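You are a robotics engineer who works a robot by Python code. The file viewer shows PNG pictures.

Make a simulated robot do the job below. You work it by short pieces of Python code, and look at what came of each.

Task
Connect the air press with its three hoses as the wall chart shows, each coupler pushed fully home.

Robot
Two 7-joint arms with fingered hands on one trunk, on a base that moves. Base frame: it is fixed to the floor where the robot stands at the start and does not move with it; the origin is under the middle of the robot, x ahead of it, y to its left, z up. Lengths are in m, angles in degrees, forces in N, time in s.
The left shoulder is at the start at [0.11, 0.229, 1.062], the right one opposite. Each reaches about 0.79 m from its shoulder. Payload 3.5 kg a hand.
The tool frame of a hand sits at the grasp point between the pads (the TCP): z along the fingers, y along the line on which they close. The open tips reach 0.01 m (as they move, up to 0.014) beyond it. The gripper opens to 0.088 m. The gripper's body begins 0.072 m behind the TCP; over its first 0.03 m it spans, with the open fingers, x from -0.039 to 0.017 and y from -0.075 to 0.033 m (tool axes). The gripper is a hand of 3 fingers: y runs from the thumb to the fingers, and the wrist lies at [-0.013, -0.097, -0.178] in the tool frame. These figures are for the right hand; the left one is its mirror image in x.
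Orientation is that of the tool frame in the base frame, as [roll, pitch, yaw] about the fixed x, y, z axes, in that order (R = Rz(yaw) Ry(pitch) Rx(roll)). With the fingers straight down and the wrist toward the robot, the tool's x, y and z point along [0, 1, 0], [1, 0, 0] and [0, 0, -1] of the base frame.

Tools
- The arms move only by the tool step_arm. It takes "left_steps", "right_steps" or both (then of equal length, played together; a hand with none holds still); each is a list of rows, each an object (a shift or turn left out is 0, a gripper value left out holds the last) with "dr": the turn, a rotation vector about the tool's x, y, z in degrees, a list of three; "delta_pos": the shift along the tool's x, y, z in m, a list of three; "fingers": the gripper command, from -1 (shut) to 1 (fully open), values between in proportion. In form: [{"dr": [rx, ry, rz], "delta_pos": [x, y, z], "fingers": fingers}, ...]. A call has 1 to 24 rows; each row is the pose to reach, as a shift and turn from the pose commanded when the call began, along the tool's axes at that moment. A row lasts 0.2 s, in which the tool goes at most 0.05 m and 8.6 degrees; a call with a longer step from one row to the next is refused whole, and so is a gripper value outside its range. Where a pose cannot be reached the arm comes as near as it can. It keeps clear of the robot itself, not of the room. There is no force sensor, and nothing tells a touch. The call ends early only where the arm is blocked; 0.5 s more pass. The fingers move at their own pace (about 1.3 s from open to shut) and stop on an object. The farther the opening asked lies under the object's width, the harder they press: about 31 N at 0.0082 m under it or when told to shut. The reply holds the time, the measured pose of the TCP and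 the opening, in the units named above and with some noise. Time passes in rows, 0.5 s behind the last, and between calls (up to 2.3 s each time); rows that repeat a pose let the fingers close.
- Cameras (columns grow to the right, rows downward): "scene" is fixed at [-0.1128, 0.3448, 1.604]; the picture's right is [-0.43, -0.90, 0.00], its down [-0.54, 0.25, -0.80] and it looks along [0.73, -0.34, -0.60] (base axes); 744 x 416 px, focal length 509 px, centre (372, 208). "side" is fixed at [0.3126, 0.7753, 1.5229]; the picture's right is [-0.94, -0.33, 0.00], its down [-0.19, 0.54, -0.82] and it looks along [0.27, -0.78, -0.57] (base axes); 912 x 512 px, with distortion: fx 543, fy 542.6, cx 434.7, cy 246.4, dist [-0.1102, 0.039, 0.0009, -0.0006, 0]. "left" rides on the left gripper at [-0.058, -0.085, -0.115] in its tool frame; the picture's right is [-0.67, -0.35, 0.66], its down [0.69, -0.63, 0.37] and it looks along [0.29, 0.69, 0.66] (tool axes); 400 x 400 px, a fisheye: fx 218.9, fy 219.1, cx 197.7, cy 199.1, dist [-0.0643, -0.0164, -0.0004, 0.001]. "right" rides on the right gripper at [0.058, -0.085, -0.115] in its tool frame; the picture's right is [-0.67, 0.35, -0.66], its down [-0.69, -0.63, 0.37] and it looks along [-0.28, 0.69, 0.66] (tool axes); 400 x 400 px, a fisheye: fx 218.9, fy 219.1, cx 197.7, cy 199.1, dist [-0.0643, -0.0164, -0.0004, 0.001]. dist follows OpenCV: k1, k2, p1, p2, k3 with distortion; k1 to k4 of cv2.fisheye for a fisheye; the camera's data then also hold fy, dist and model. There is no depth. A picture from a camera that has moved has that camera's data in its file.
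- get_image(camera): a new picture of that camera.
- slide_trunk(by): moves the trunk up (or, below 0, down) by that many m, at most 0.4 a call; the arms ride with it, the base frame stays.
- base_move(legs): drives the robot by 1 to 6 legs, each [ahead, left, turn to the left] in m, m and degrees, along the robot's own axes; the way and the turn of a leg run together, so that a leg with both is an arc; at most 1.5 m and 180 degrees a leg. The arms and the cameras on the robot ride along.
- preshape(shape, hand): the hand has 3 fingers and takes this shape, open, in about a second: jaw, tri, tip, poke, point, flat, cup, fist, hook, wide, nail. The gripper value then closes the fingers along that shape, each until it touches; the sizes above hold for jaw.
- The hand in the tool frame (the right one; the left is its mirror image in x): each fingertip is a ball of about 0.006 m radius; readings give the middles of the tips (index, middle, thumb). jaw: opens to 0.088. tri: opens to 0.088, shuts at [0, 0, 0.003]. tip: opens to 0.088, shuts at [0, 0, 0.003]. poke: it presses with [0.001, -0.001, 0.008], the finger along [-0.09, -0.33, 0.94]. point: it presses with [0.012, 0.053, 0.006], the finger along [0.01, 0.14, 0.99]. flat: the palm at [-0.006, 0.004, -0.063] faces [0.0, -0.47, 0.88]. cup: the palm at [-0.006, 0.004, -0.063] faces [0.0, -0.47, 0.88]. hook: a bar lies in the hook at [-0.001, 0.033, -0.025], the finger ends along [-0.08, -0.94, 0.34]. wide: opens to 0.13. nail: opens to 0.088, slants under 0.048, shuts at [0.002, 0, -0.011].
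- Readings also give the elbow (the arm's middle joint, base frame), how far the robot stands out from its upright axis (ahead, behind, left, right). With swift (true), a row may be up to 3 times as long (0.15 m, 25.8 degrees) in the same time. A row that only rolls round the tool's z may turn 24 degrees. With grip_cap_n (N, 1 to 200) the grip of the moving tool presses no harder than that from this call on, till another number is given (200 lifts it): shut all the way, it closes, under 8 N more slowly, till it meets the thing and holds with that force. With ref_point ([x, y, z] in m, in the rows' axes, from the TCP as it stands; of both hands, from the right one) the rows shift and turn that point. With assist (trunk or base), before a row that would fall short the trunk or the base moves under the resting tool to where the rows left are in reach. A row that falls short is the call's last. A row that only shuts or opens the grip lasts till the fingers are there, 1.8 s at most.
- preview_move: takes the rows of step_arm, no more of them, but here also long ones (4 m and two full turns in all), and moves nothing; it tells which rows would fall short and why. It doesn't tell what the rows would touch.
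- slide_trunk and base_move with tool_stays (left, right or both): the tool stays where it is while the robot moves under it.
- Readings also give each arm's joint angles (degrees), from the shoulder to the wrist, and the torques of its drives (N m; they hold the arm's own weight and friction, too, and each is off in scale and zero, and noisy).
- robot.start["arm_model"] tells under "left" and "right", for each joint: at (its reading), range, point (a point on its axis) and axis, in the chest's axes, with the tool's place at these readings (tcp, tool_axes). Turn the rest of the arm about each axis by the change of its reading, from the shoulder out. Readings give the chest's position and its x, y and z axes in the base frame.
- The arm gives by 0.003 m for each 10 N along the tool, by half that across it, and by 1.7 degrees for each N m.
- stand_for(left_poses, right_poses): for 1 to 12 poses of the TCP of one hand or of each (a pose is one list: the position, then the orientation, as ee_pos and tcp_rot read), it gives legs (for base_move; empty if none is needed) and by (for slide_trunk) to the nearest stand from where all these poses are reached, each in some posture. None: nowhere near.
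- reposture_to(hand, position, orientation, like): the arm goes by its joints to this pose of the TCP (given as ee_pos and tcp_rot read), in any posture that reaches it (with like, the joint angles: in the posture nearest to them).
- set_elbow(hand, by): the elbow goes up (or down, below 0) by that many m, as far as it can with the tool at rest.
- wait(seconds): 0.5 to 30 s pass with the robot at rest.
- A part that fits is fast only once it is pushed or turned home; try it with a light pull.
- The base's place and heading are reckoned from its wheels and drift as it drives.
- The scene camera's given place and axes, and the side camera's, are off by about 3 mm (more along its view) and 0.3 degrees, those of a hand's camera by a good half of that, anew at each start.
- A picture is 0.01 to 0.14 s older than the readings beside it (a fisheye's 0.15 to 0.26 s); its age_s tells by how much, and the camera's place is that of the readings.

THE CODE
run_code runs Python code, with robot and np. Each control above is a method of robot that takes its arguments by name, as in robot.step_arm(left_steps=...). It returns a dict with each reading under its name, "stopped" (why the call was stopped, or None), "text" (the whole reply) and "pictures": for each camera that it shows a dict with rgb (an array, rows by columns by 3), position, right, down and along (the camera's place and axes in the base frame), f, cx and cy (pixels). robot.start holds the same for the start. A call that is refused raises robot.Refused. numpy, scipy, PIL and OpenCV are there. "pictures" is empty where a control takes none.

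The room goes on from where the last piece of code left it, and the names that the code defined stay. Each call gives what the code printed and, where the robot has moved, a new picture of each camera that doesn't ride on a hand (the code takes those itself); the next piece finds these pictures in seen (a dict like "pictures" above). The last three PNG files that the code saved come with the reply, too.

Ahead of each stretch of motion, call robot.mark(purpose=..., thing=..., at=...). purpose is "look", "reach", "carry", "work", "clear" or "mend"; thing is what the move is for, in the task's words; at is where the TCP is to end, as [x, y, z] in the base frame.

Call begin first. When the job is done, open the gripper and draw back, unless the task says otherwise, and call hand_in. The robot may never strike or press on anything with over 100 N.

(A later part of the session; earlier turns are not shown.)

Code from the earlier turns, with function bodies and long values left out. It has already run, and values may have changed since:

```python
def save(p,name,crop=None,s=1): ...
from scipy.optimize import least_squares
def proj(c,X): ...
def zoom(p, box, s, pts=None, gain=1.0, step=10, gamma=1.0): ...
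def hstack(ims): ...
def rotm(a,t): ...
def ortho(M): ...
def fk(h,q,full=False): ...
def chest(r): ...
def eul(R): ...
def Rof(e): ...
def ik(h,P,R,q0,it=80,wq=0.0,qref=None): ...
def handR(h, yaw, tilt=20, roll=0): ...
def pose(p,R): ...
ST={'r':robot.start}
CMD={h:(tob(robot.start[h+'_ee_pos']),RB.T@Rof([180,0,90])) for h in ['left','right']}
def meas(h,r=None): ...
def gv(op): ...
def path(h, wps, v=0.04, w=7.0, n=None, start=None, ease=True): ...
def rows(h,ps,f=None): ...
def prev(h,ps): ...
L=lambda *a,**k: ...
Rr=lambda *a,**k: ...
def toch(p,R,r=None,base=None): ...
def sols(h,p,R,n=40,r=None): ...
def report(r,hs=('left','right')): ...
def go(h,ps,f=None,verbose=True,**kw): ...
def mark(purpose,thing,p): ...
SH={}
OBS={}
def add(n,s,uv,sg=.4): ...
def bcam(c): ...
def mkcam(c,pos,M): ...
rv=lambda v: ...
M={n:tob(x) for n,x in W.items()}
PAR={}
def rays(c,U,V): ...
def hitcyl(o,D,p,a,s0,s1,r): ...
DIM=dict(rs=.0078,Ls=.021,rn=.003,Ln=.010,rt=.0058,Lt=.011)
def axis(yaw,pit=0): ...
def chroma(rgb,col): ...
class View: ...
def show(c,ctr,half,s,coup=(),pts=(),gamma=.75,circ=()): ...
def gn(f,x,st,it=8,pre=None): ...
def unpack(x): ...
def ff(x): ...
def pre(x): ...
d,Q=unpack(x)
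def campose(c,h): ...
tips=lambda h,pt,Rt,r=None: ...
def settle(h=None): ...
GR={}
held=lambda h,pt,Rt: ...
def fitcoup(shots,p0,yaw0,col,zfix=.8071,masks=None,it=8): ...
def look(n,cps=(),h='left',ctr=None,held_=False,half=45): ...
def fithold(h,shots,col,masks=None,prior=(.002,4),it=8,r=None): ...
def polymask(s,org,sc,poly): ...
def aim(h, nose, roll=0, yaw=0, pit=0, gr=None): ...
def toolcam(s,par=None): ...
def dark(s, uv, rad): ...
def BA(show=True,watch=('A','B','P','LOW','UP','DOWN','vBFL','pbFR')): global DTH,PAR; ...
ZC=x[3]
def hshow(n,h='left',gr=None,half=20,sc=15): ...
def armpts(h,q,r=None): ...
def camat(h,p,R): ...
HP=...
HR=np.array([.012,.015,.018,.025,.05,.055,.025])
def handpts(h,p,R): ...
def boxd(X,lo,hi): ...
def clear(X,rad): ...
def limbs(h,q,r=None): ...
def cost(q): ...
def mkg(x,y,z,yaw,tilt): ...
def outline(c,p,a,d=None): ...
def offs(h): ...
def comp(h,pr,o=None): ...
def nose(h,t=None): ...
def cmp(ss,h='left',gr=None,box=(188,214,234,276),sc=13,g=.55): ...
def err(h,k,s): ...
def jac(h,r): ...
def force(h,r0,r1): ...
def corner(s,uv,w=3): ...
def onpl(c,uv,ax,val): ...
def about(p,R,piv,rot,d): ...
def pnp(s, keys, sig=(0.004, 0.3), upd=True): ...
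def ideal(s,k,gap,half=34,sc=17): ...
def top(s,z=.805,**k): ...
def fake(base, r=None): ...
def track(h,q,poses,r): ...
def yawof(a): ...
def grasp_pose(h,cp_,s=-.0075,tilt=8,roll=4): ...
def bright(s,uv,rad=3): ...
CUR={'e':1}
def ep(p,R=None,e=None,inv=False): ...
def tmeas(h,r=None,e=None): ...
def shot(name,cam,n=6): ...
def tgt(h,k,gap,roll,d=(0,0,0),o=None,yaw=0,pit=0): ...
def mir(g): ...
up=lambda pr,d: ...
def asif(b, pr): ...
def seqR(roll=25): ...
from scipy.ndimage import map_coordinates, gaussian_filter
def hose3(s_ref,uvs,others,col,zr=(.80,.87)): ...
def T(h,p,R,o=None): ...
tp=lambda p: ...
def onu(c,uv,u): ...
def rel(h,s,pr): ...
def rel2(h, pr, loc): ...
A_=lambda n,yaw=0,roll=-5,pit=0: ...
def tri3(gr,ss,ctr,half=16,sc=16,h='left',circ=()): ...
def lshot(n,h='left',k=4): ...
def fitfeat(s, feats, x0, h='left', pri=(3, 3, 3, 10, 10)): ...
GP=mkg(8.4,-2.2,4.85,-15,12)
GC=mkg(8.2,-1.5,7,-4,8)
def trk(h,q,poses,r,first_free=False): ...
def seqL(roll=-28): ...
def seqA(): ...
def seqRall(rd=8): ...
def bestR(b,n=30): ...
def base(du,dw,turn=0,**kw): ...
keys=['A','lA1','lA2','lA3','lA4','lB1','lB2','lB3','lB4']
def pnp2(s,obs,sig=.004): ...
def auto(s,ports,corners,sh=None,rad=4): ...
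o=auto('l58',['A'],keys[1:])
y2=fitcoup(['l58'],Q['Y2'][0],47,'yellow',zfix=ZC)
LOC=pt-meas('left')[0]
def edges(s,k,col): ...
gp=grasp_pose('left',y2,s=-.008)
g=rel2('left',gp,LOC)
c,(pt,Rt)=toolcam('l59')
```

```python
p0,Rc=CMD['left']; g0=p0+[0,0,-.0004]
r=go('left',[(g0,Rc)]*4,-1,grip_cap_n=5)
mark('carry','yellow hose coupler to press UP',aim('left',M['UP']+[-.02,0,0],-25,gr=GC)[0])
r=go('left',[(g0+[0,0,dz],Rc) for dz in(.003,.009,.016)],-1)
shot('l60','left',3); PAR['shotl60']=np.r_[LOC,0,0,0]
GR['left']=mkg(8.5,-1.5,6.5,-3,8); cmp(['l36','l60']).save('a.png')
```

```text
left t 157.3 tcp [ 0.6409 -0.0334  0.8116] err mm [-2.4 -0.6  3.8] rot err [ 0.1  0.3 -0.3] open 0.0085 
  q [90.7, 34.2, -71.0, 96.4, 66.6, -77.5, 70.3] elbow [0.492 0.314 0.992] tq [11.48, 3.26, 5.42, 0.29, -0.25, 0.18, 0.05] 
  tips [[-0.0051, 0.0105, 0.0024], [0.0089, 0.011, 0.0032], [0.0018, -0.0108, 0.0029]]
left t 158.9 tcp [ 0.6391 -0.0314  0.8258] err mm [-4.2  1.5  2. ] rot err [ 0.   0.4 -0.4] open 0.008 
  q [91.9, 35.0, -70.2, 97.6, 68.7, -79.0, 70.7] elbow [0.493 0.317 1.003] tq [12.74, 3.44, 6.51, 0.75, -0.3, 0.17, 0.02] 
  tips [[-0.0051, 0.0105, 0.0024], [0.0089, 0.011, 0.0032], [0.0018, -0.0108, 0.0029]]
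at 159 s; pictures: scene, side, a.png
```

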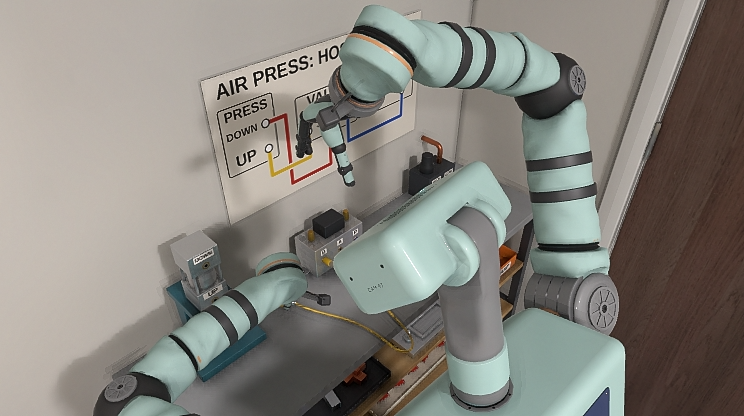

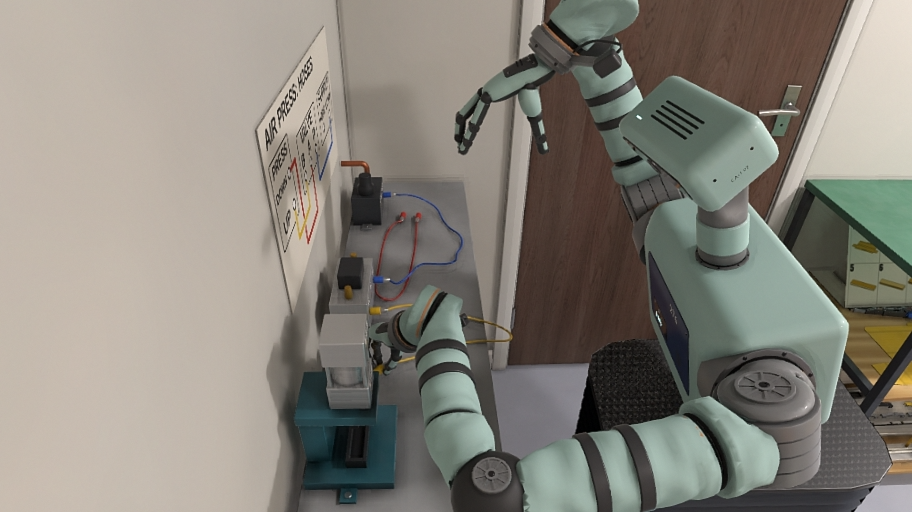

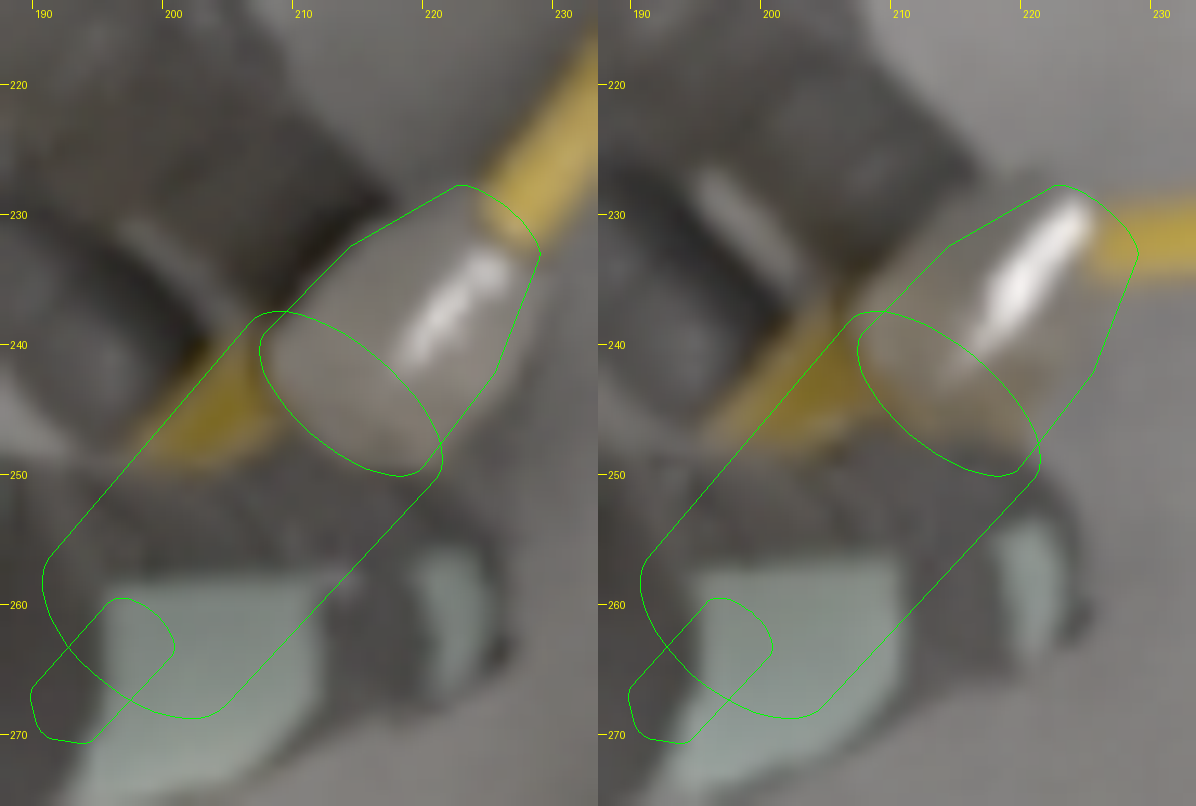

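```python
GR['left']=mkg(8.8,-.8,5.5,-2,8); OU=(np.array([-.003,.0007,.0027]),rv(np.radians([.1,.3,-.3])))
A_=lambda n,yaw=0,roll=-25,pit=0:(lambda pr:comp('left',(pr[0]-LOC,pr[1]),OU))(aim('left',n,roll,yaw,pit))
ps=path('left',[A_([.632,.02,.872],30,-10),A_([.608,.09,.935],8,-21),A_(M['UP']+[-.021,0,0])],v=.03,w=7.5); print(len(ps))
q=ST['r']['left_joint angles']
for p,R in ps:
    q,e=ik('left',*toch(p,R),q); X,rad=limbs('left',q); print(p.round(3),q.round(),'%.3f %.3f'%(e,clear(X,rad)[2:].min()))
r=go('left',ps,-1); RU0=settle(); report(RU0,['left'])
def lshot(n,h='left',k=5):
    s=h[0]+n; shot(s,h,k); shot('c'+n,'scene',k); shot('s'+n,'side',k); PAR['shot'+s]=np.r_[LOC,0,0,0]
lshot('61'); c,(pt,Rt)=toolcam('l61'); print((nose('left',(pt,Rt))[0]-M['UP'])*1000)
cmp(['l60','l61']).save('a.png')
show(c,M['UP'],70,6,[held('left',pt,Rt)],[M[k] for k in['UP','DOWN','pTFL','pTFR']],circ=[(M['UP'],.007)]).save('b.png')
hstack([show(toolcam(s)[0],M['UP']-[.025,0,0],28,12,[held('left',pt,Rt)],gamma=.6,circ=[(M['UP'],.007)]) for s in('c61','s61')]).save('c.png')
```

```text
10
[ 0.641 -0.031  0.827] [ 91.  35. -70.  97.  68. -77.  69.] 0.000 0.027
[ 0.633 -0.025  0.838] [ 91.  38. -69. 101.  68. -75.  64.] 0.000 0.026
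[ 0.62  -0.013  0.855] [ 90.  43. -67. 106.  70. -69.  56.] 0.000 0.029
[0.61  0.002 0.873] [ 89.  49. -65. 111.  74. -63.  46.] 0.000 0.025
[0.599 0.021 0.892] [ 88.  55. -62. 114.  79. -57.  35.] 0.000 0.027
[0.59  0.044 0.912] [ 86.  62. -60. 117.  88. -50.  21.] 0.000 0.031
[0.583 0.069 0.93 ] [ 83.  68. -56. 118. 103. -45.   2.] 0.000 0.032
[0.583 0.094 0.94 ] [ 78.  72. -51. 115. 122. -46. -20.] 0.000 0.035
[0.59  0.109 0.944] [ 74.  71. -47. 110. 133. -51. -32.] 0.000 0.037
[0.593 0.114 0.945] [ 73.  71. -45. 109. 137. -53. -35.] 0.000 0.034
left t 162.0 tcp [0.5921 0.1164 0.9463] err mm [-1.3  1.9  1.7] rot err [ 0.3  0.3 -0.3] open 0.0084 
  q [71.6, 70.3, -41.7, 109.1, 136.0, -55.6, -32.3] elbow [0.401 0.497 1.015] tq [10.41, 5.38, 6.34, -0.07, 0.17, 0.6, 0.06] 
  tips [[-0.0043, 0.0087, 0.0034], [0.0089, 0.011, 0.0032], [0.0018, -0.0108, 0.0029]]
left t 162.5 tcp [0.5921 0.1164 0.9463] err mm [-1.3  1.9  1.7] rot err [ 0.3  0.3 -0.3] open 0.0084 
  q [71.6, 70.3, -41.7, 109.1, 136.0, -55.6, -32.3] elbow [0.401 0.497 1.015] tq [10.17, 5.86, 6.4, -0.05, 0.23, 0.53, 0.02] 
  tips [[-0.0043, 0.0087, 0.0034], [0.0089, 0.011, 0.0032], [0.0018, -0.0108, 0.0029]]
[-19.285    1.2009  -0.9517]
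origin (106, 210) scale 6
origin (194, 279) scale 12
origin (361, 359) scale 12
at 163 s; pictures: scene, side, a.png, b.png, c.png
```

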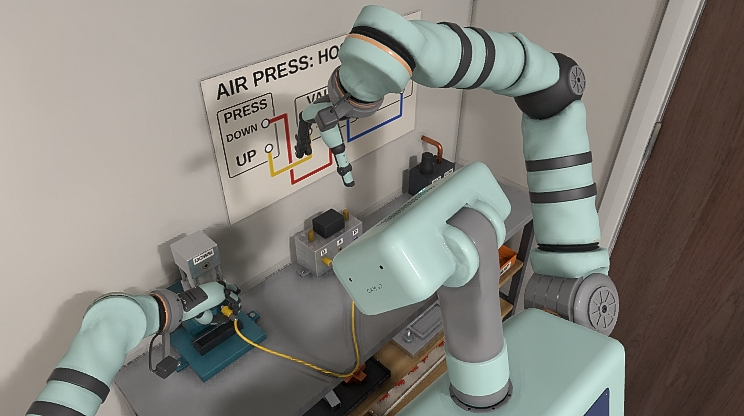

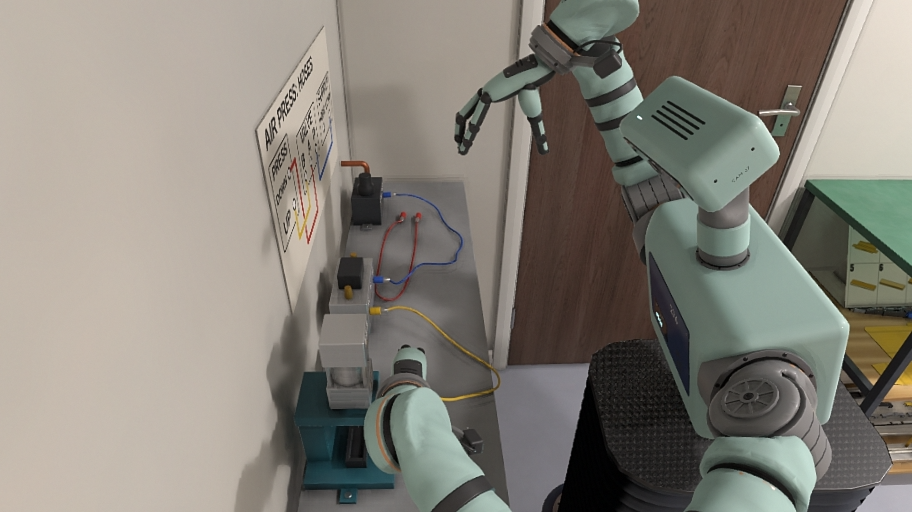

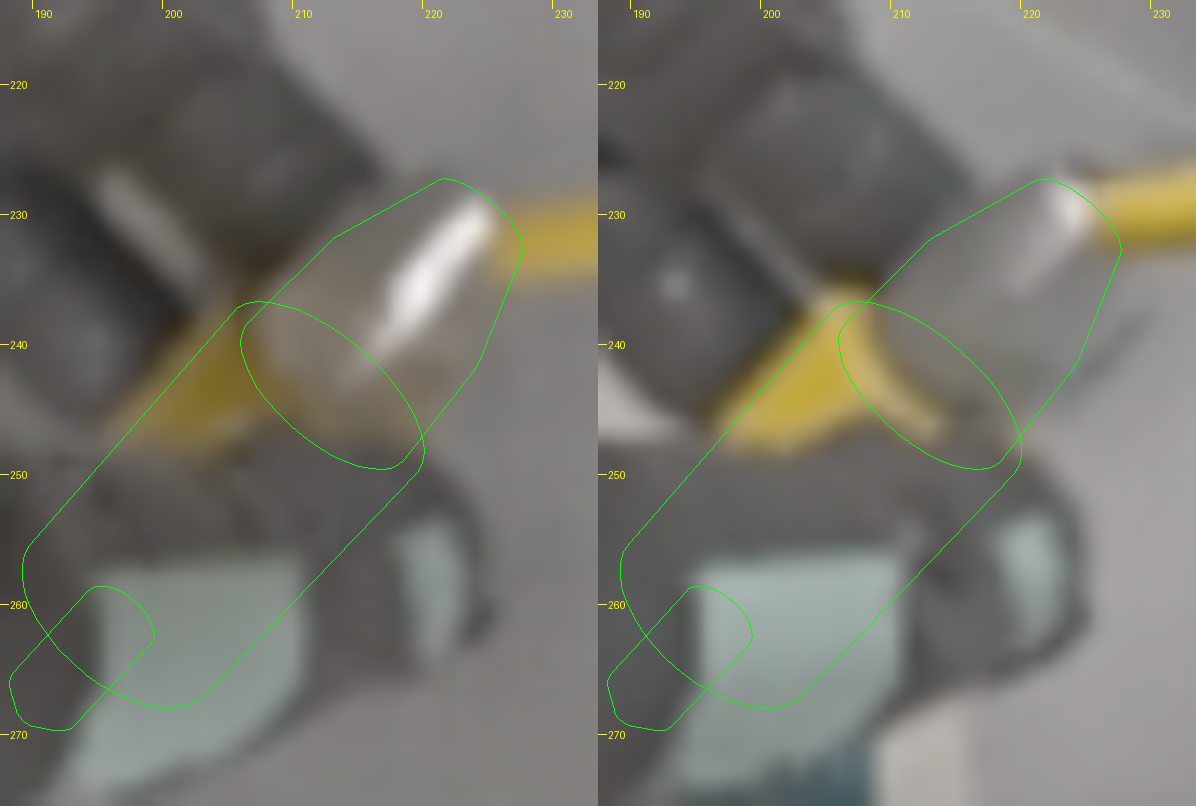

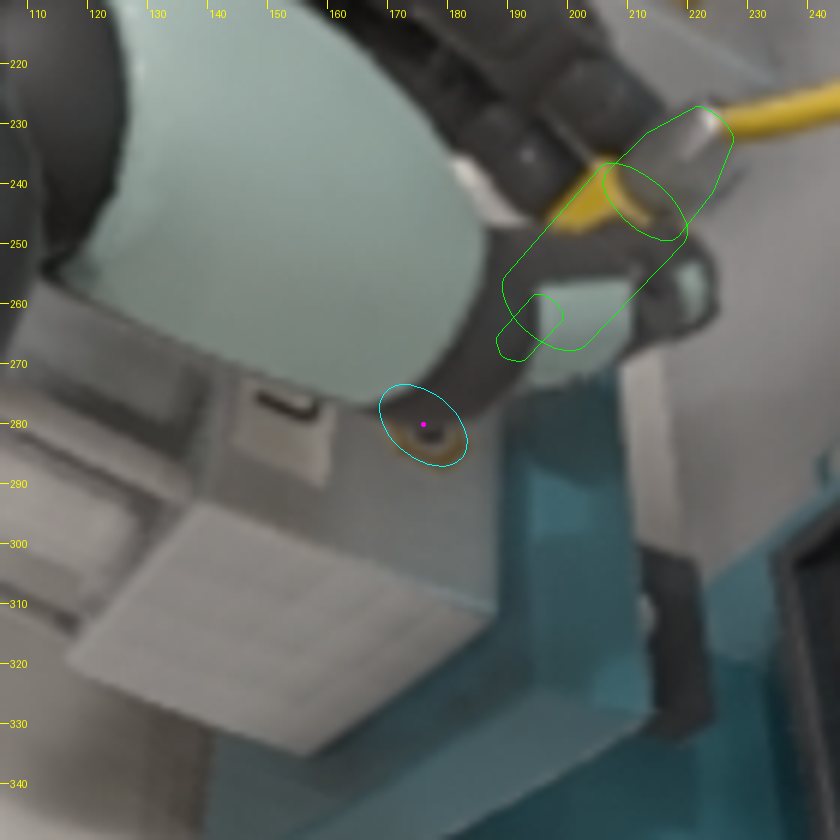

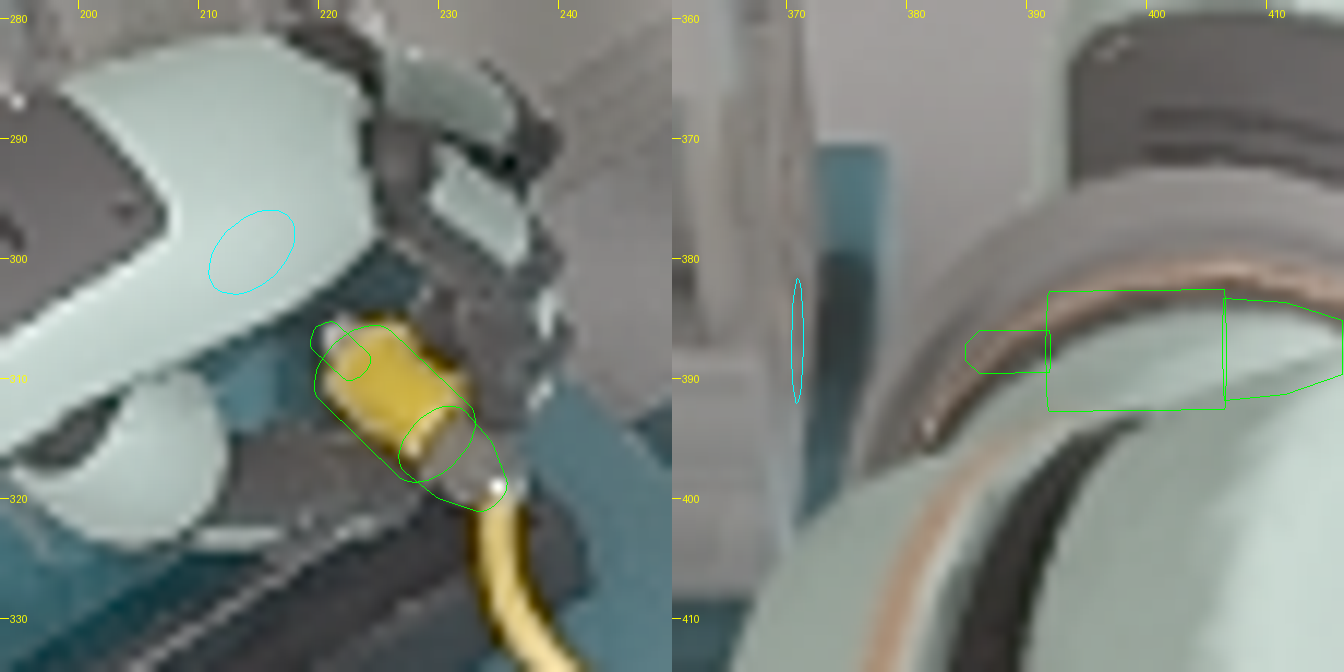

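```python
print({s:(o[0],(proj(toolcam(s)[0],M['UP'])[0]-o[0]).round(2)) for s,o in OBS['UP'].items()})
pobs=dark('l61',(177.8,282.2),3); print(pobs)
pt0,Rt0=meas('left'); cs=toolcam('c61')[0]
V=View(cs,held('left',pt0+LOC,Rt0)[0],'yellow',mask=1-polymask('c61',(194,279),12,[(470,500),(560,500),(560,672),(470,672)]) if 0 else None)
V.w[(320-V.y0):,:]=0
def un(x):
    g_=mkg(*x[3:8]); pt=pt0+x[:3]/1000; return pt,g_,(pt+Rt0@g_[0],Rt0@g_[1]),M['UP']+np.r_[x[8:11]]/1000
x0=np.r_[LOC*1000,8.3,-.6,5.5,-3,8,0,0,0]; pri=np.r_[1.2,1.5,1.2,1.5,1,1,4,4,.4,1,1]
def resid(x):
    pt,g_,cp_,U=un(x); ch_=toolcam('l61',{**PAR,'shotl61':np.r_[x[:3]/1000,0,0,0]})[0]
    r=[(proj(ch_,U)[0]-pobs)/.5,(proj(cs,U)[0]-proj(cs,M['UP'])[0])/.2,(x-x0)/pri]
    for d,uv,sg in((-.022,(224.3,230.2),.8),(-.01,(213.6,241.8),.7)): r.append((proj(ch_,cp_[0]+d*cp_[1])[0]-.5-uv)/sg)
    r.append((proj(cs,cp_[0]-.0225*cp_[1])[0]-.5-(234.9,319.3))/.5); r.append((proj(cs,cp_[0]+.017*cp_[1])[0]-.5-(221.4,306.6))/.5)
    r.append(V.res(*cp_,DIM)*2); return np.concatenate(r)
x=x0.copy()
for _ in range(3):
    V.prep(*un(x)[2],DIM); so=least_squares(resid,x,diff_step=None,x_scale=1,jac=lambda x:np.stack([(resid(x+.3*e)-resid(x-.3*e))/.6 for e in np.eye(11)],1),max_nfev=6); x=so.x
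pt,g_,cp_,U=un(x); print(x.round(2),so.fun[:23].round(1)); print('nose err',(cp_[0]+.0195*cp_[1]-U)*1000,np.degrees(np.arcsin(cp_[1][1:])))
hstack([show(cs,cp_[0],14,22,[cp_],gamma=.7),cmp(['l61'],gr=g_,sc=10)]).save('a.png')
```

```text
{'0scene': (array([215.125, 300.25 ]), array([-0.11, -0.24])), '0right': (array([ 35.7143, 112.8571]), array([-0.14, -0.37])), 'l5': (array([ 57.3123, 167.67  ]), array([ 0.05, -0.17])), 'l4': (array([223.6726, 229.6435]), array([0.09, 0.32]))}
[177.9452 282.0449]
[ 0.5   1.36  0.39  7.42 -0.32  5.46 -2.29  6.72  0.06 -0.07 -0.34] [-0.7 -0.1  0.3  0.5 -0.2 -0.4  0.7 -0.6  0.3 -0.   0.2 -0.3  0.1 -0.1 -0.3  0.2 -0.1  0.4  0.1  0.4 -0.3  0.7  0. ]
nose err [-20.9788   0.4677   0.5658] [0.7612 1.0406]
origin (213, 298) scale 22
at 163 s; pictures: a.png
```

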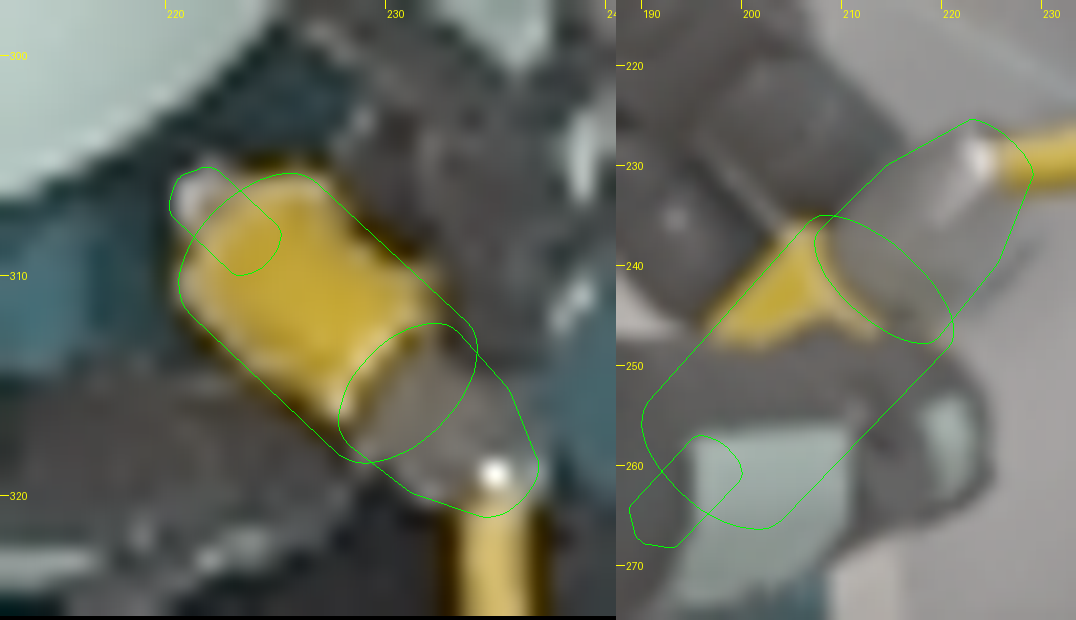

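```python
GR['left']=g_; LOC=x[:3]/1000; M['UP']=U
p0,Rc=CMD['left']; m0=meas('left')[0]
mark('work','yellow hose coupler into press UP',m0+[.03,0,0])
r=go('left',path('left',[(p0+[.0195,0,-.0006],Rc)],n=4),-1); e=nose('left')[0]+LOC-M['UP']; print('nose',e*1000)
p1=CMD['left'][0]; cor=-np.clip(e*[0,1,1],-.002,.002); fw=-e[0]+.009
ps=[(p1+cor*min(1,2.5*k)+np.array([fw,.0006,-.0006])*k,Rc) for k in(.15,.4,.65,.85,1)]
RU1=r; r=go('left',ps,-1,grip_cap_n=8); RU2=settle(); print((meas('left',RU2)[0]-meas('left',RU1)[0])*1000); force('left',RU1,RU2)
lshot('62'); print((nose('left')[0]+LOC-M['UP'])*1000)
hstack([ideal('l62','UP',.005,30,8),ideal('c62','UP',.005,15,16),ideal('s62','UP',.005,20,12)]).save('b.png')
```

```text
left t 163.7 tcp [0.6111 0.1158 0.9454] err mm [-1.8  1.4  1.4] rot err [ 0.3  0.4 -0.4] open 0.0084 
  q [72.9, 67.6, -42.0, 104.0, 137.2, -58.4, -33.8] elbow [0.412 0.487 1.011] tq [10.73, 5.43, 6.41, 0.3, 0.16, 0.62, 0.05] 
  tips [[-0.0043, 0.0087, 0.0034], [0.0089, 0.011, 0.0032], [0.0018, -0.0108, 0.0029]]
nose [-1.9584 -0.1446 -0.3823]
left t 165.1 tcp [0.6194 0.1162 0.9466] err mm [-4.4  1.   2.9] rot err [ 0.1  0.4 -0.7] open 0.0077 
  q [73.5, 66.3, -42.1, 101.3, 138.2, -60.1, -34.7] elbow [0.418 0.48  1.006] tq [11.3, 6.91, 7.22, -3.51, -1.27, 1.05, -0.37] 
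  tips [[-0.0071, 0.01, 0.0027], [0.0082, 0.0101, 0.0029], [-0.0012, -0.0103, 0.0027]]
[8.3694 0.3647 1.3   ]
dtau [ 0.23  1.85  0.77 -3.67 -1.46  0.48 -0.42] force at tcp [-10.4  -1.1   0.7] resid [ 0.19 -0.18  0.18  0.09  0.03 -0.03 -0.09] wrench [-10.81  -0.87   0.37  -0.02  -0.02   0.2 ]
[6.4047 0.0976 0.9256]
origin (183, 214) scale 8
origin (206, 291) scale 16
origin (366, 367) scale 12
at 166 s; pictures: scene, side, b.png
```

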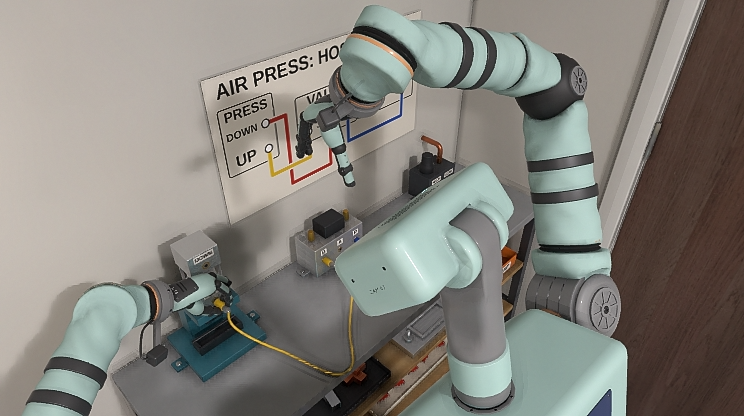

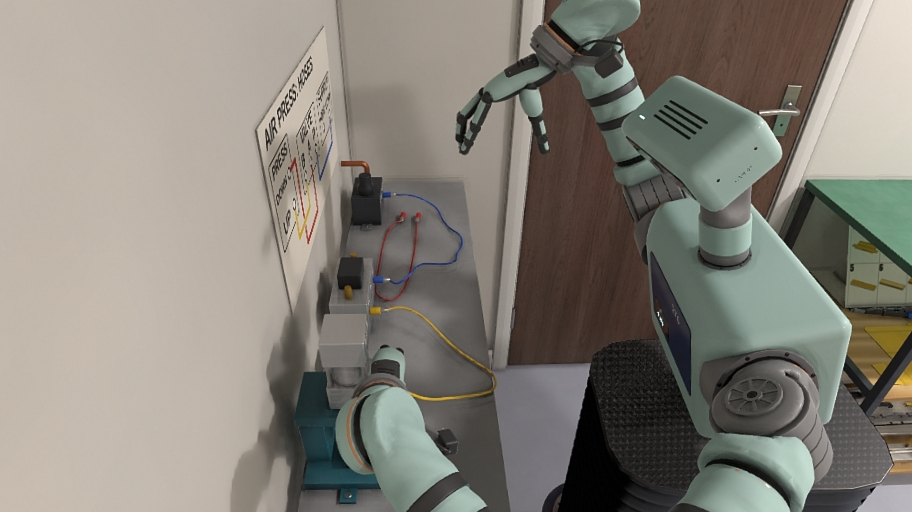

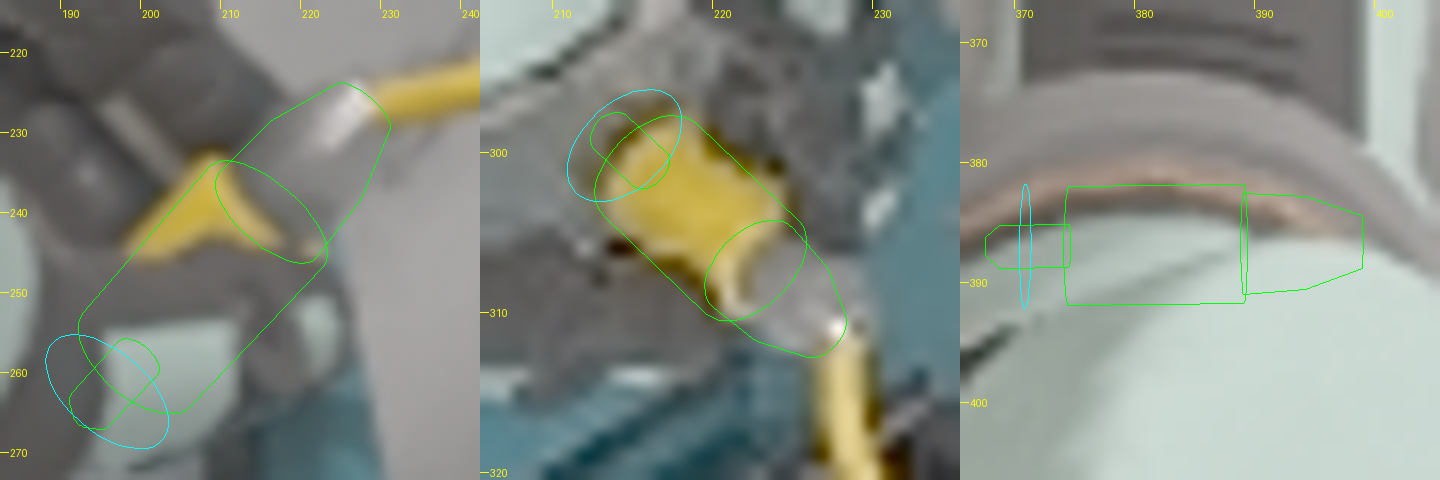

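```python
p0,Rc=CMD['left']; OU=(np.array([-.002,.0012,.0017]),rv(np.radians([.3,.35,-.35])))
pr=aim('left',M['UP']+[.0035,0,-.0003],-27,gr=GP); g0,Rg=comp('left',(pr[0]-LOC,pr[1]),OU); print(pr[0],g0,p0)
q,e=ik('left',*toch(g0+[.011,0,0],Rg),ST['r']['left_joint angles']); X,rad=limbs('left',q); print(q.round(),clear(X,rad).round(3),HP,HR)
q1=ST['r']['left_joint angles']; X,rad=limbs('left',q1); print(clear(X,rad).round(3))
```

```text
[0.6157 0.1172 0.9448] [0.6172 0.1146 0.9427] [0.6238 0.1152 0.9437]
[ 72.  62. -39.  96. 142. -68. -49.] [-0.017  0.019  0.019  0.01   0.024  0.081  0.105  0.194  0.18   0.177  0.128  0.076  0.291  0.243  0.207  0.189  0.194] [[ 0.    -0.05   0.003]
 [ 0.     0.055  0.   ]
 [ 0.     0.06  -0.035]
 [ 0.     0.025 -0.075]
 [-0.013 -0.055 -0.122]
 [-0.013 -0.097 -0.178]
 [ 0.058 -0.085 -0.12 ]] [0.012 0.015 0.018 0.025 0.05  0.055 0.025]
[0.003 0.019 0.016 0.011 0.028 0.085 0.112 0.216 0.197 0.19  0.142 0.08  0.291 0.248 0.218 0.206 0.216]
at 166 s; pictures: none, as the robot has not moved
```

```python
u0=p0+[-.0035,0,0]
r=go('left',[(u0,Rc),(u0,Rc)]+path('left',[(g0,Rg)],n=3,start=(u0,Rc)),[-1]+[gv(.019)]*4); RU3=settle()
lshot('63'); print((toolcam('l63')[1][0]-pr[0])*1000)
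hstack([ideal('l63','UP',.006,30,8),ideal('c63','UP',.006,15,16)]).save('b.png')
def fitport(k,shots,col,gap0,masks=None):
    # pose of a coupler whose nose is in port k: gap and the tail's lean
    vs=[View(toolcam(s)[0],M[k]-[gap0+.01,0,0],col,mask=(masks or {}).get(s)) for s in shots]
    def un(x):
        a=axis(x[1],x[2]); return M[k]+[.004-x[0]/1000,0,0]-a*.014,a
    x,sd=gn(lambda x:np.concatenate([v.res(*un(x),DIM) for v in vs]),[gap0*1000,0,0],[.2,1,1],6,lambda x:[v.prep(*un(x),DIM) for v in vs])
    print('gap,yaw,pitch',x.round(1)); return un(x)
cp_=fitport('UP',['c63'],'yellow',.006)
c,(pt,Rt)=toolcam('l63'); print('in tool',Rt.T@(cp_[0]-pt)*1000,GP[0]*1000)
hstack([show(c,cp_[0],30,8,[cp_]),show(toolcam('c63')[0],cp_[0],15,16,[cp_])]).save('a.png')
```

```text
left t 167.8 tcp [0.616  0.1156 0.9448] err mm [-1.1  0.9  2.1] rot err [ 0.2 -0.  -0.4] open 0.0171 
  q [71.9, 64.6, -39.6, 100.3, 142.3, -65.6, -48.0] elbow [0.417 0.479 0.998] tq [11.14, 5.24, 6.14, 0.38, 0.29, 0.44, 0.11] 
  tips [[-0.0056, 0.0147, 0.0037], [0.0092, 0.0145, 0.0043], [-0.0004, -0.0162, 0.0026]]
[ 1.3562 -0.359   0.7736]
origin (180, 216) scale 8
origin (207, 291) scale 16
gap,yaw,pitch [5.7 4.1 5.3]
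in tool [ 7.0247 -2.0937  6.511 ] [ 8.4  -2.2   4.85]
origin (178, 223) scale 8
origin (205, 289) scale 16
at 168 s; pictures: scene, side, b.png, a.png
```

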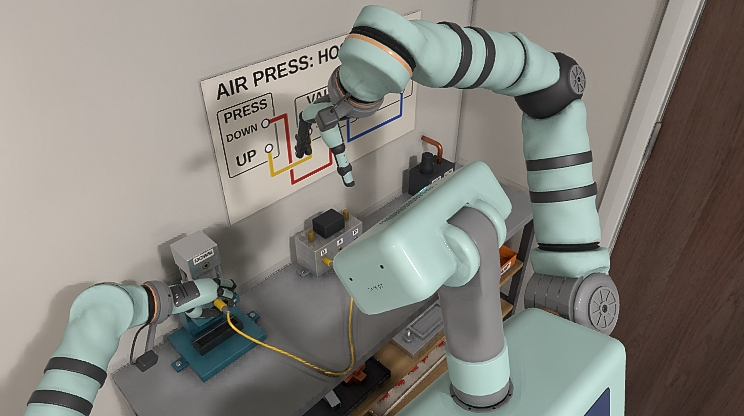

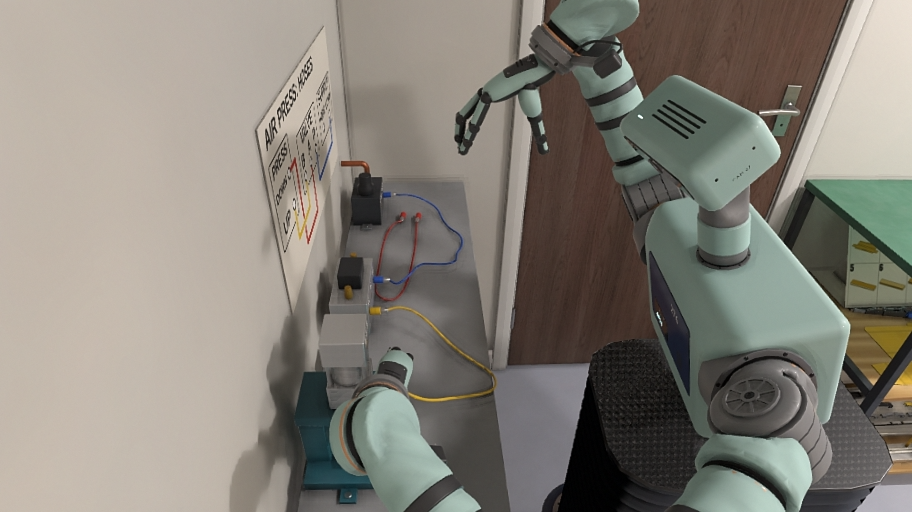

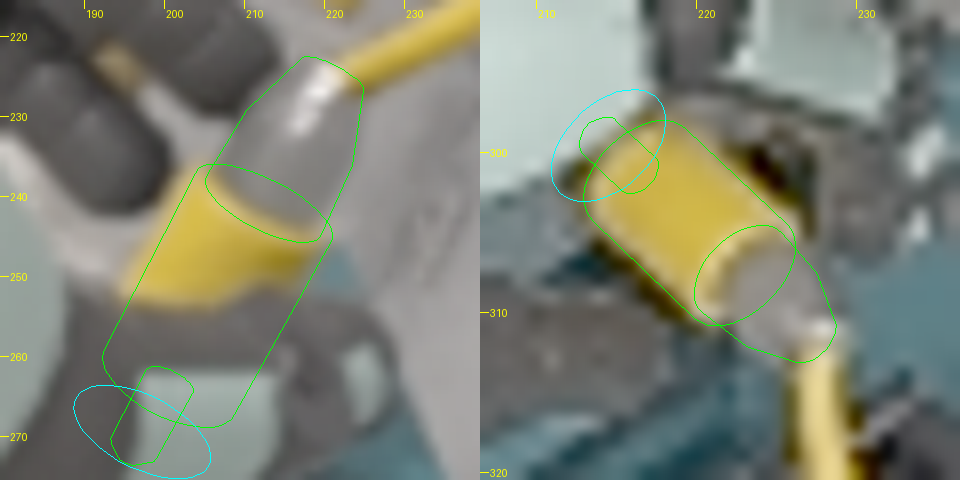

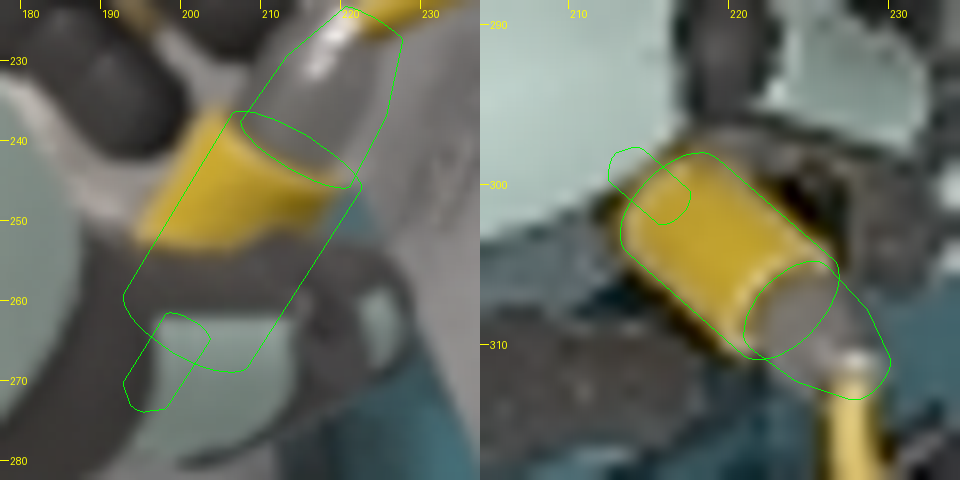

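```python
p0,Rc=CMD['left']; g0=p0+[-.0008,-.0002,-.0006]
ps=[(g0,Rc)]*3+[(g0+np.array([.017,.0024,-.0024])*k,Rc) for k in(.07,.25,.48,.72,.9,1)]
r=go('left',ps,-1,grip_cap_n=20); RU4=settle(); print((meas('left',RU4)[0]-meas('left',RU3)[0])*1000); force('left',RU3,RU4); print(RU4['left_fingertips'])
lshot('64',k=8); print(toolcam('l64')[1][0])
hstack([ideal('l64','UP',.0,30,10),ideal('c64','UP',.0,15,20),ideal('s64','UP',.0,20,15)]).save('b.png')
```

```text
left t 170.6 tcp [0.6231 0.1158 0.9433] err mm [-10.3  -1.    3.6] rot err [ 0.2  0.2 -1.1] open 0.0054 
  q [72.9, 62.5, -39.9, 95.9, 143.9, -68.6, -49.4] elbow [0.422 0.466 0.997] tq [11.54, 9.17, 7.76, -7.52, -3.22, 1.83, -0.73] 
  tips [[-0.0051, 0.0139, 0.0044], [0.0084, 0.0094, 0.0032], [-0.0062, -0.0058, 0.0019]]
[ 6.7542  0.3337 -2.    ]
dtau [ 0.31  4.08  1.38 -7.67 -3.64  1.38 -0.75] force at tcp [-24.4  -0.1   2.7] resid [ 0.24  0.29  0.23  0.31 -0.18  0.02  0.04] wrench [-22.26  -0.01   2.12  -0.23   0.32  -0.56]
[[-0.0051, 0.0139, 0.0044], [0.0086, 0.0102, 0.0044], [-0.0062, -0.0058, 0.0019]]
[0.6238 0.1172 0.9436]
origin (178, 214) scale 10
origin (205, 289) scale 20
origin (363, 367) scale 15
at 171 s; pictures: scene, side, b.png
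```

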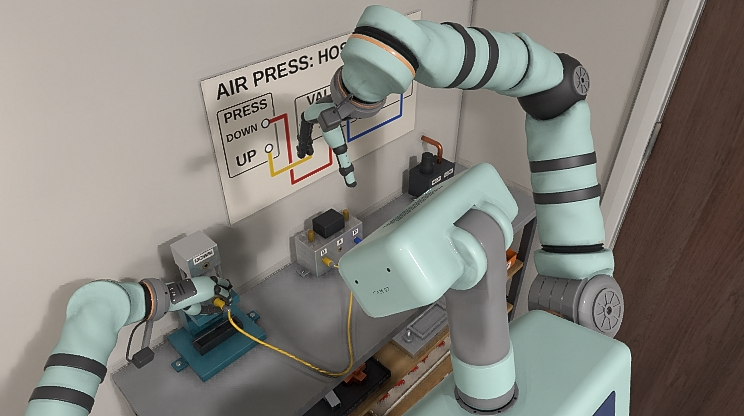

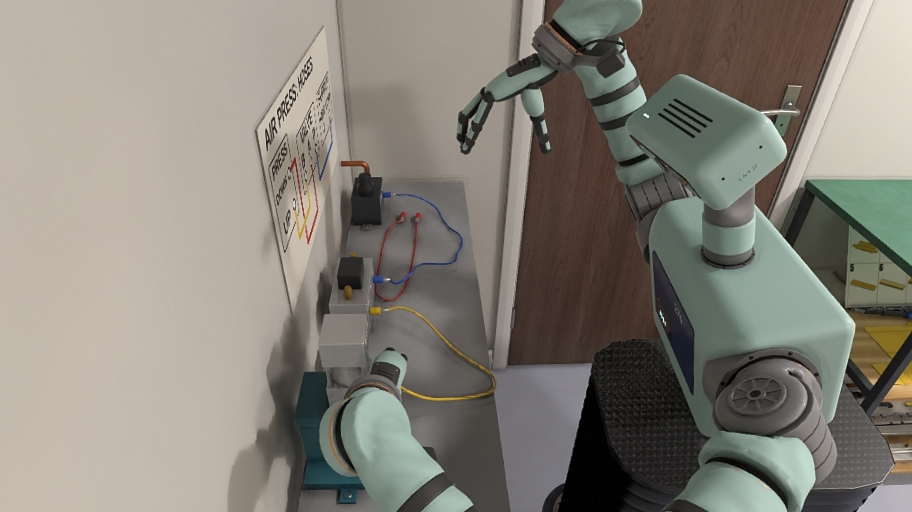

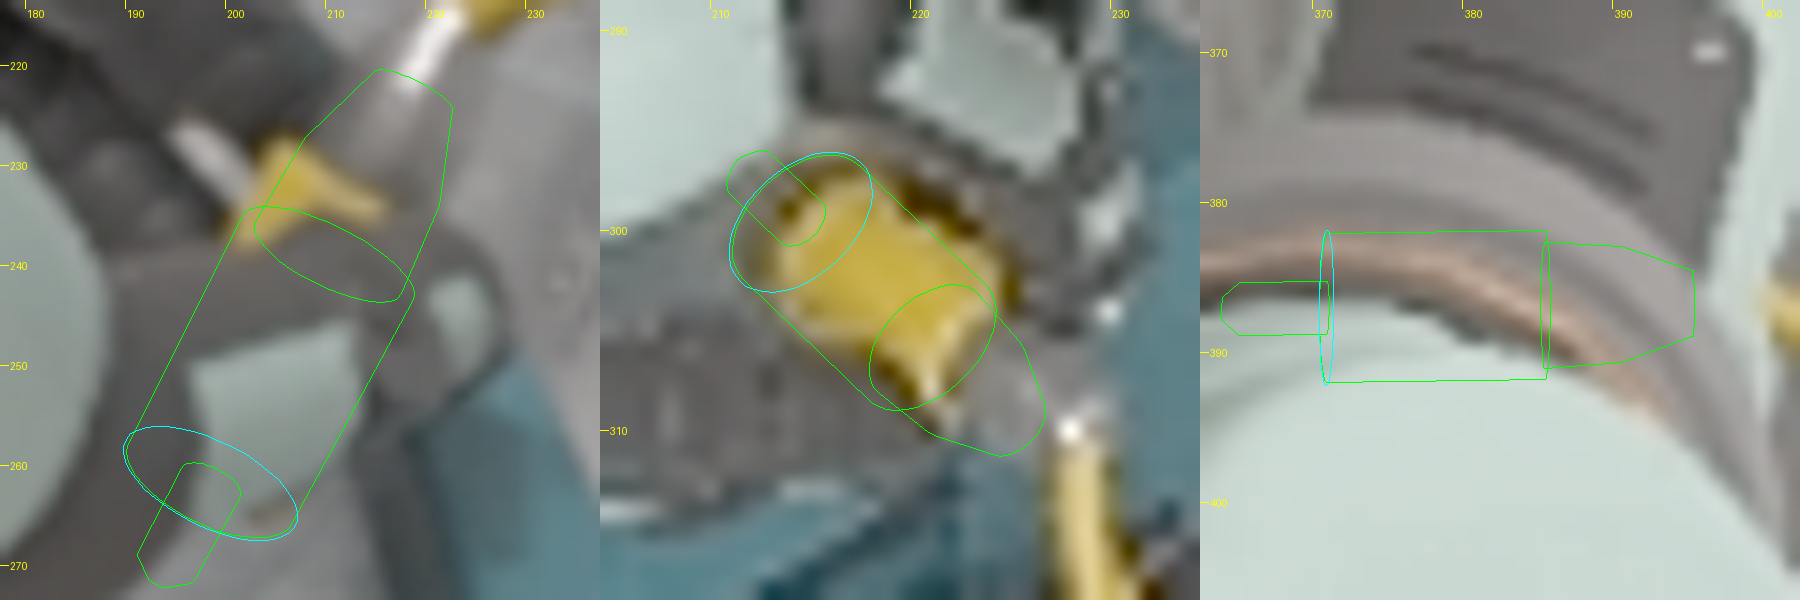

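```python
p0,Rc=CMD['left']
ps=[(p0+np.array(d),Rc) for d in([.0005,.0012,-.0007],[.0015,.0025,-.0014],[.003,.003,-.0018])]
r=go('left',ps,-1,grip_cap_n=24); RU5=settle(); print((meas('left',RU5)[0]-meas('left',RU4)[0])*1000); force('left',RU3,RU5); print(RU5['left_fingertips'])
lshot('65',k=8); print(toolcam('l65')[1][0])
hstack([ideal('l65','UP',.0,30,10),ideal('c65','UP',.0,15,20)]).save('b.png')
```

```text
left t 171.9 tcp [0.6263 0.1181 0.9428] err mm [-10.1  -1.7   4.9] rot err [ 0.1  0.2 -1.1] open 0.0067 
  q [72.7, 62.3, -39.7, 95.1, 144.5, -69.2, -50.0] elbow [0.425 0.47  0.996] tq [9.81, 9.72, 6.65, -7.24, -3.33, 1.27, -0.66] 
  tips [[-0.0077, 0.0148, 0.0051], [0.0094, 0.0124, 0.0044], [-0.0085, -0.0037, -0.0003]]
[ 3.0022  2.2863 -0.4   ]
dtau [-0.88  4.43  0.23 -7.45 -3.7   0.77 -0.66] force at tcp [-22.   -2.5   4.8] resid [ 0.43  0.23  0.12  0.24 -0.16  0.02  0.06] wrench [-20.67  -1.95   4.04  -0.32   0.2   -0.42]
[[-0.0077, 0.0148, 0.0051], [0.0094, 0.0124, 0.0044], [-0.0085, -0.0037, -0.0003]]
[0.6268 0.1195 0.9432]
origin (179, 209) scale 10
origin (205, 289) scale 20
at 172 s; pictures: scene, side, b.png
```

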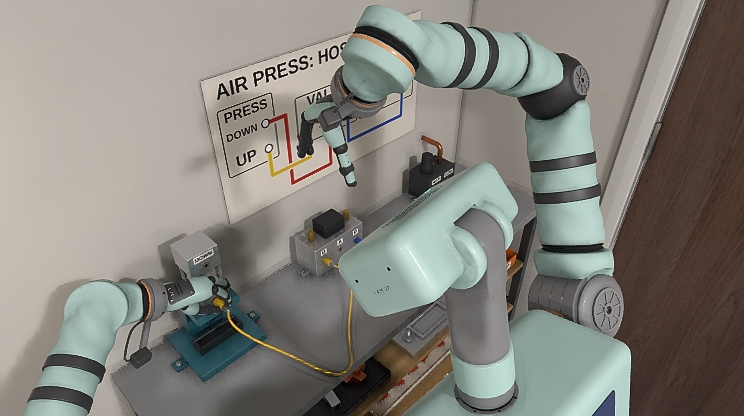

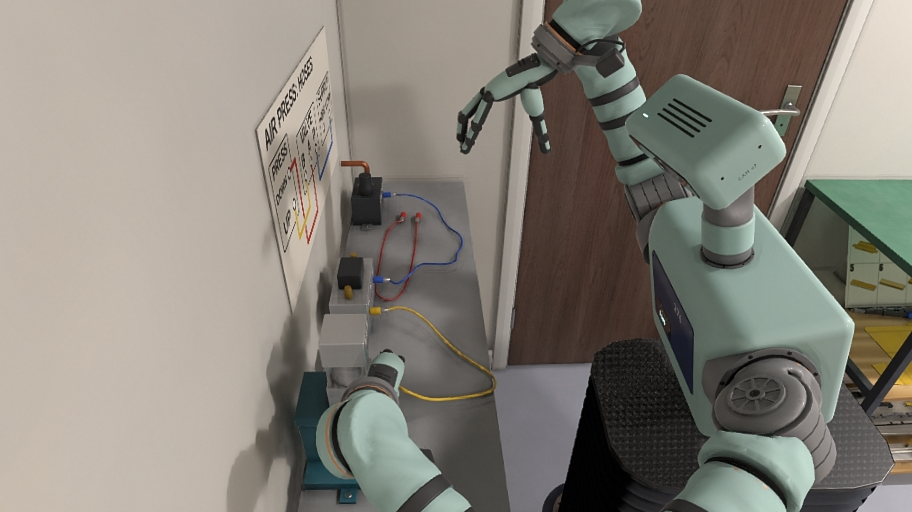

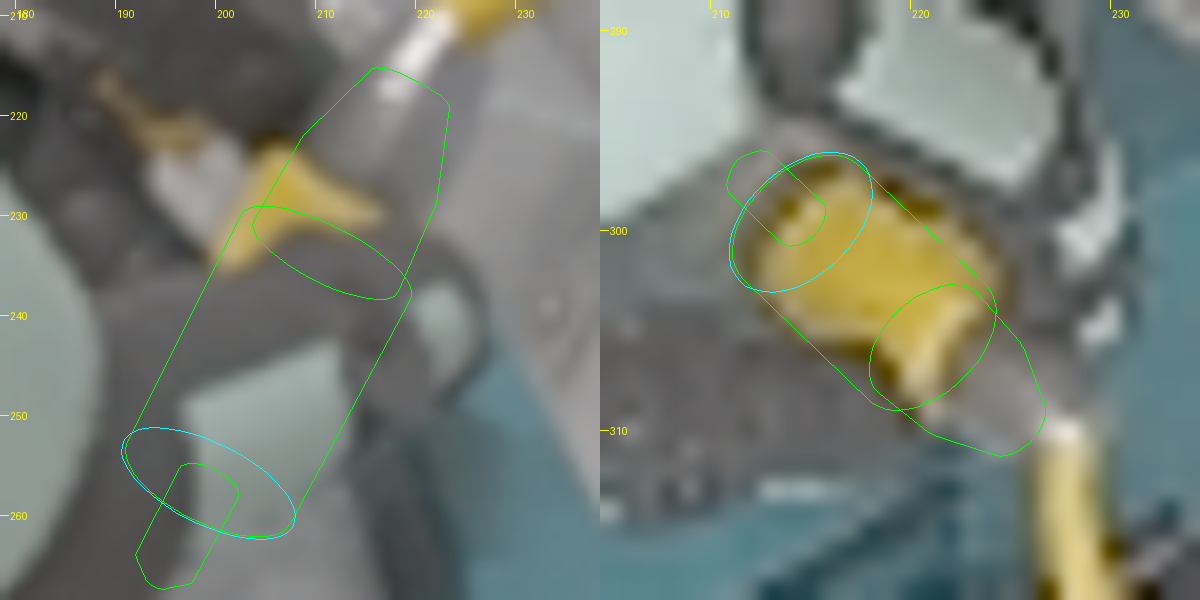

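```python
GK=mkg(3.65,-1.2,16.3,0,80)
for roll in(-27,-15,0,15):
    nose_=M['UP']+[.0053,0,0]; mid=mkg(7,-1.5,11.5,-7,46)
    o=trk('left',ST['r']['left_joint angles'],[aim('left',nose_,(roll-27)/2,gr=mid),aim('left',nose_,roll,gr=GK),aim('left',nose_+[.02,0,0],roll,gr=GK)],ST['r'])
    print(roll,{k:round(float(v),3) for k,v in o.items() if k!='Q'},o['Q'].round()[1:],armpts('left',o['Q'][1])[2][[3,5]].round(2))
hstack([zoom(SH[s],(200,285,240,325),14,gamma=.7) for s in('c63','c64','c65')]).save('a.png')
save(SH['l65'],'b.png',s=2)
```

```text
-27 {'margin': 9.898, 'clear': 0.042, 'err': 0.0, 'step': 22.475} [[ 32.  40. -24. 134.   5. -38.  -7.]
 [ 35.  40. -24. 130.   6. -36.  -7.]] [[0.3  0.44 0.81]
 [0.44 0.22 0.94]]
-15 {'margin': 8.323, 'clear': 0.069, 'err': 0.0, 'step': 19.388} [[ 41.  51. -32. 136.  11. -48.  -3.]
 [ 43.  51. -32. 132.  11. -45.  -3.]] [[0.34 0.47 0.86]
 [0.44 0.22 0.96]]
0 {'margin': 6.626, 'clear': 0.08, 'err': 0.0, 'step': 16.179} [[ 54.  60. -42. 137.  21. -59.  -3.]
 [ 56.  60. -43. 133.  21. -55.  -4.]] [[0.38 0.49 0.93]
 [0.44 0.21 0.99]]
15 {'margin': 6.06, 'clear': 0.077, 'err': 0.0, 'step': 13.972} [[ 68.  64. -53. 138.  34. -69.  -6.]
 [ 69.  64. -53. 134.  33. -65.  -9.]] [[0.4  0.48 0.98]
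 [0.44 0.2  1.01]]
at 172 s; pictures: a.png, b.png
```

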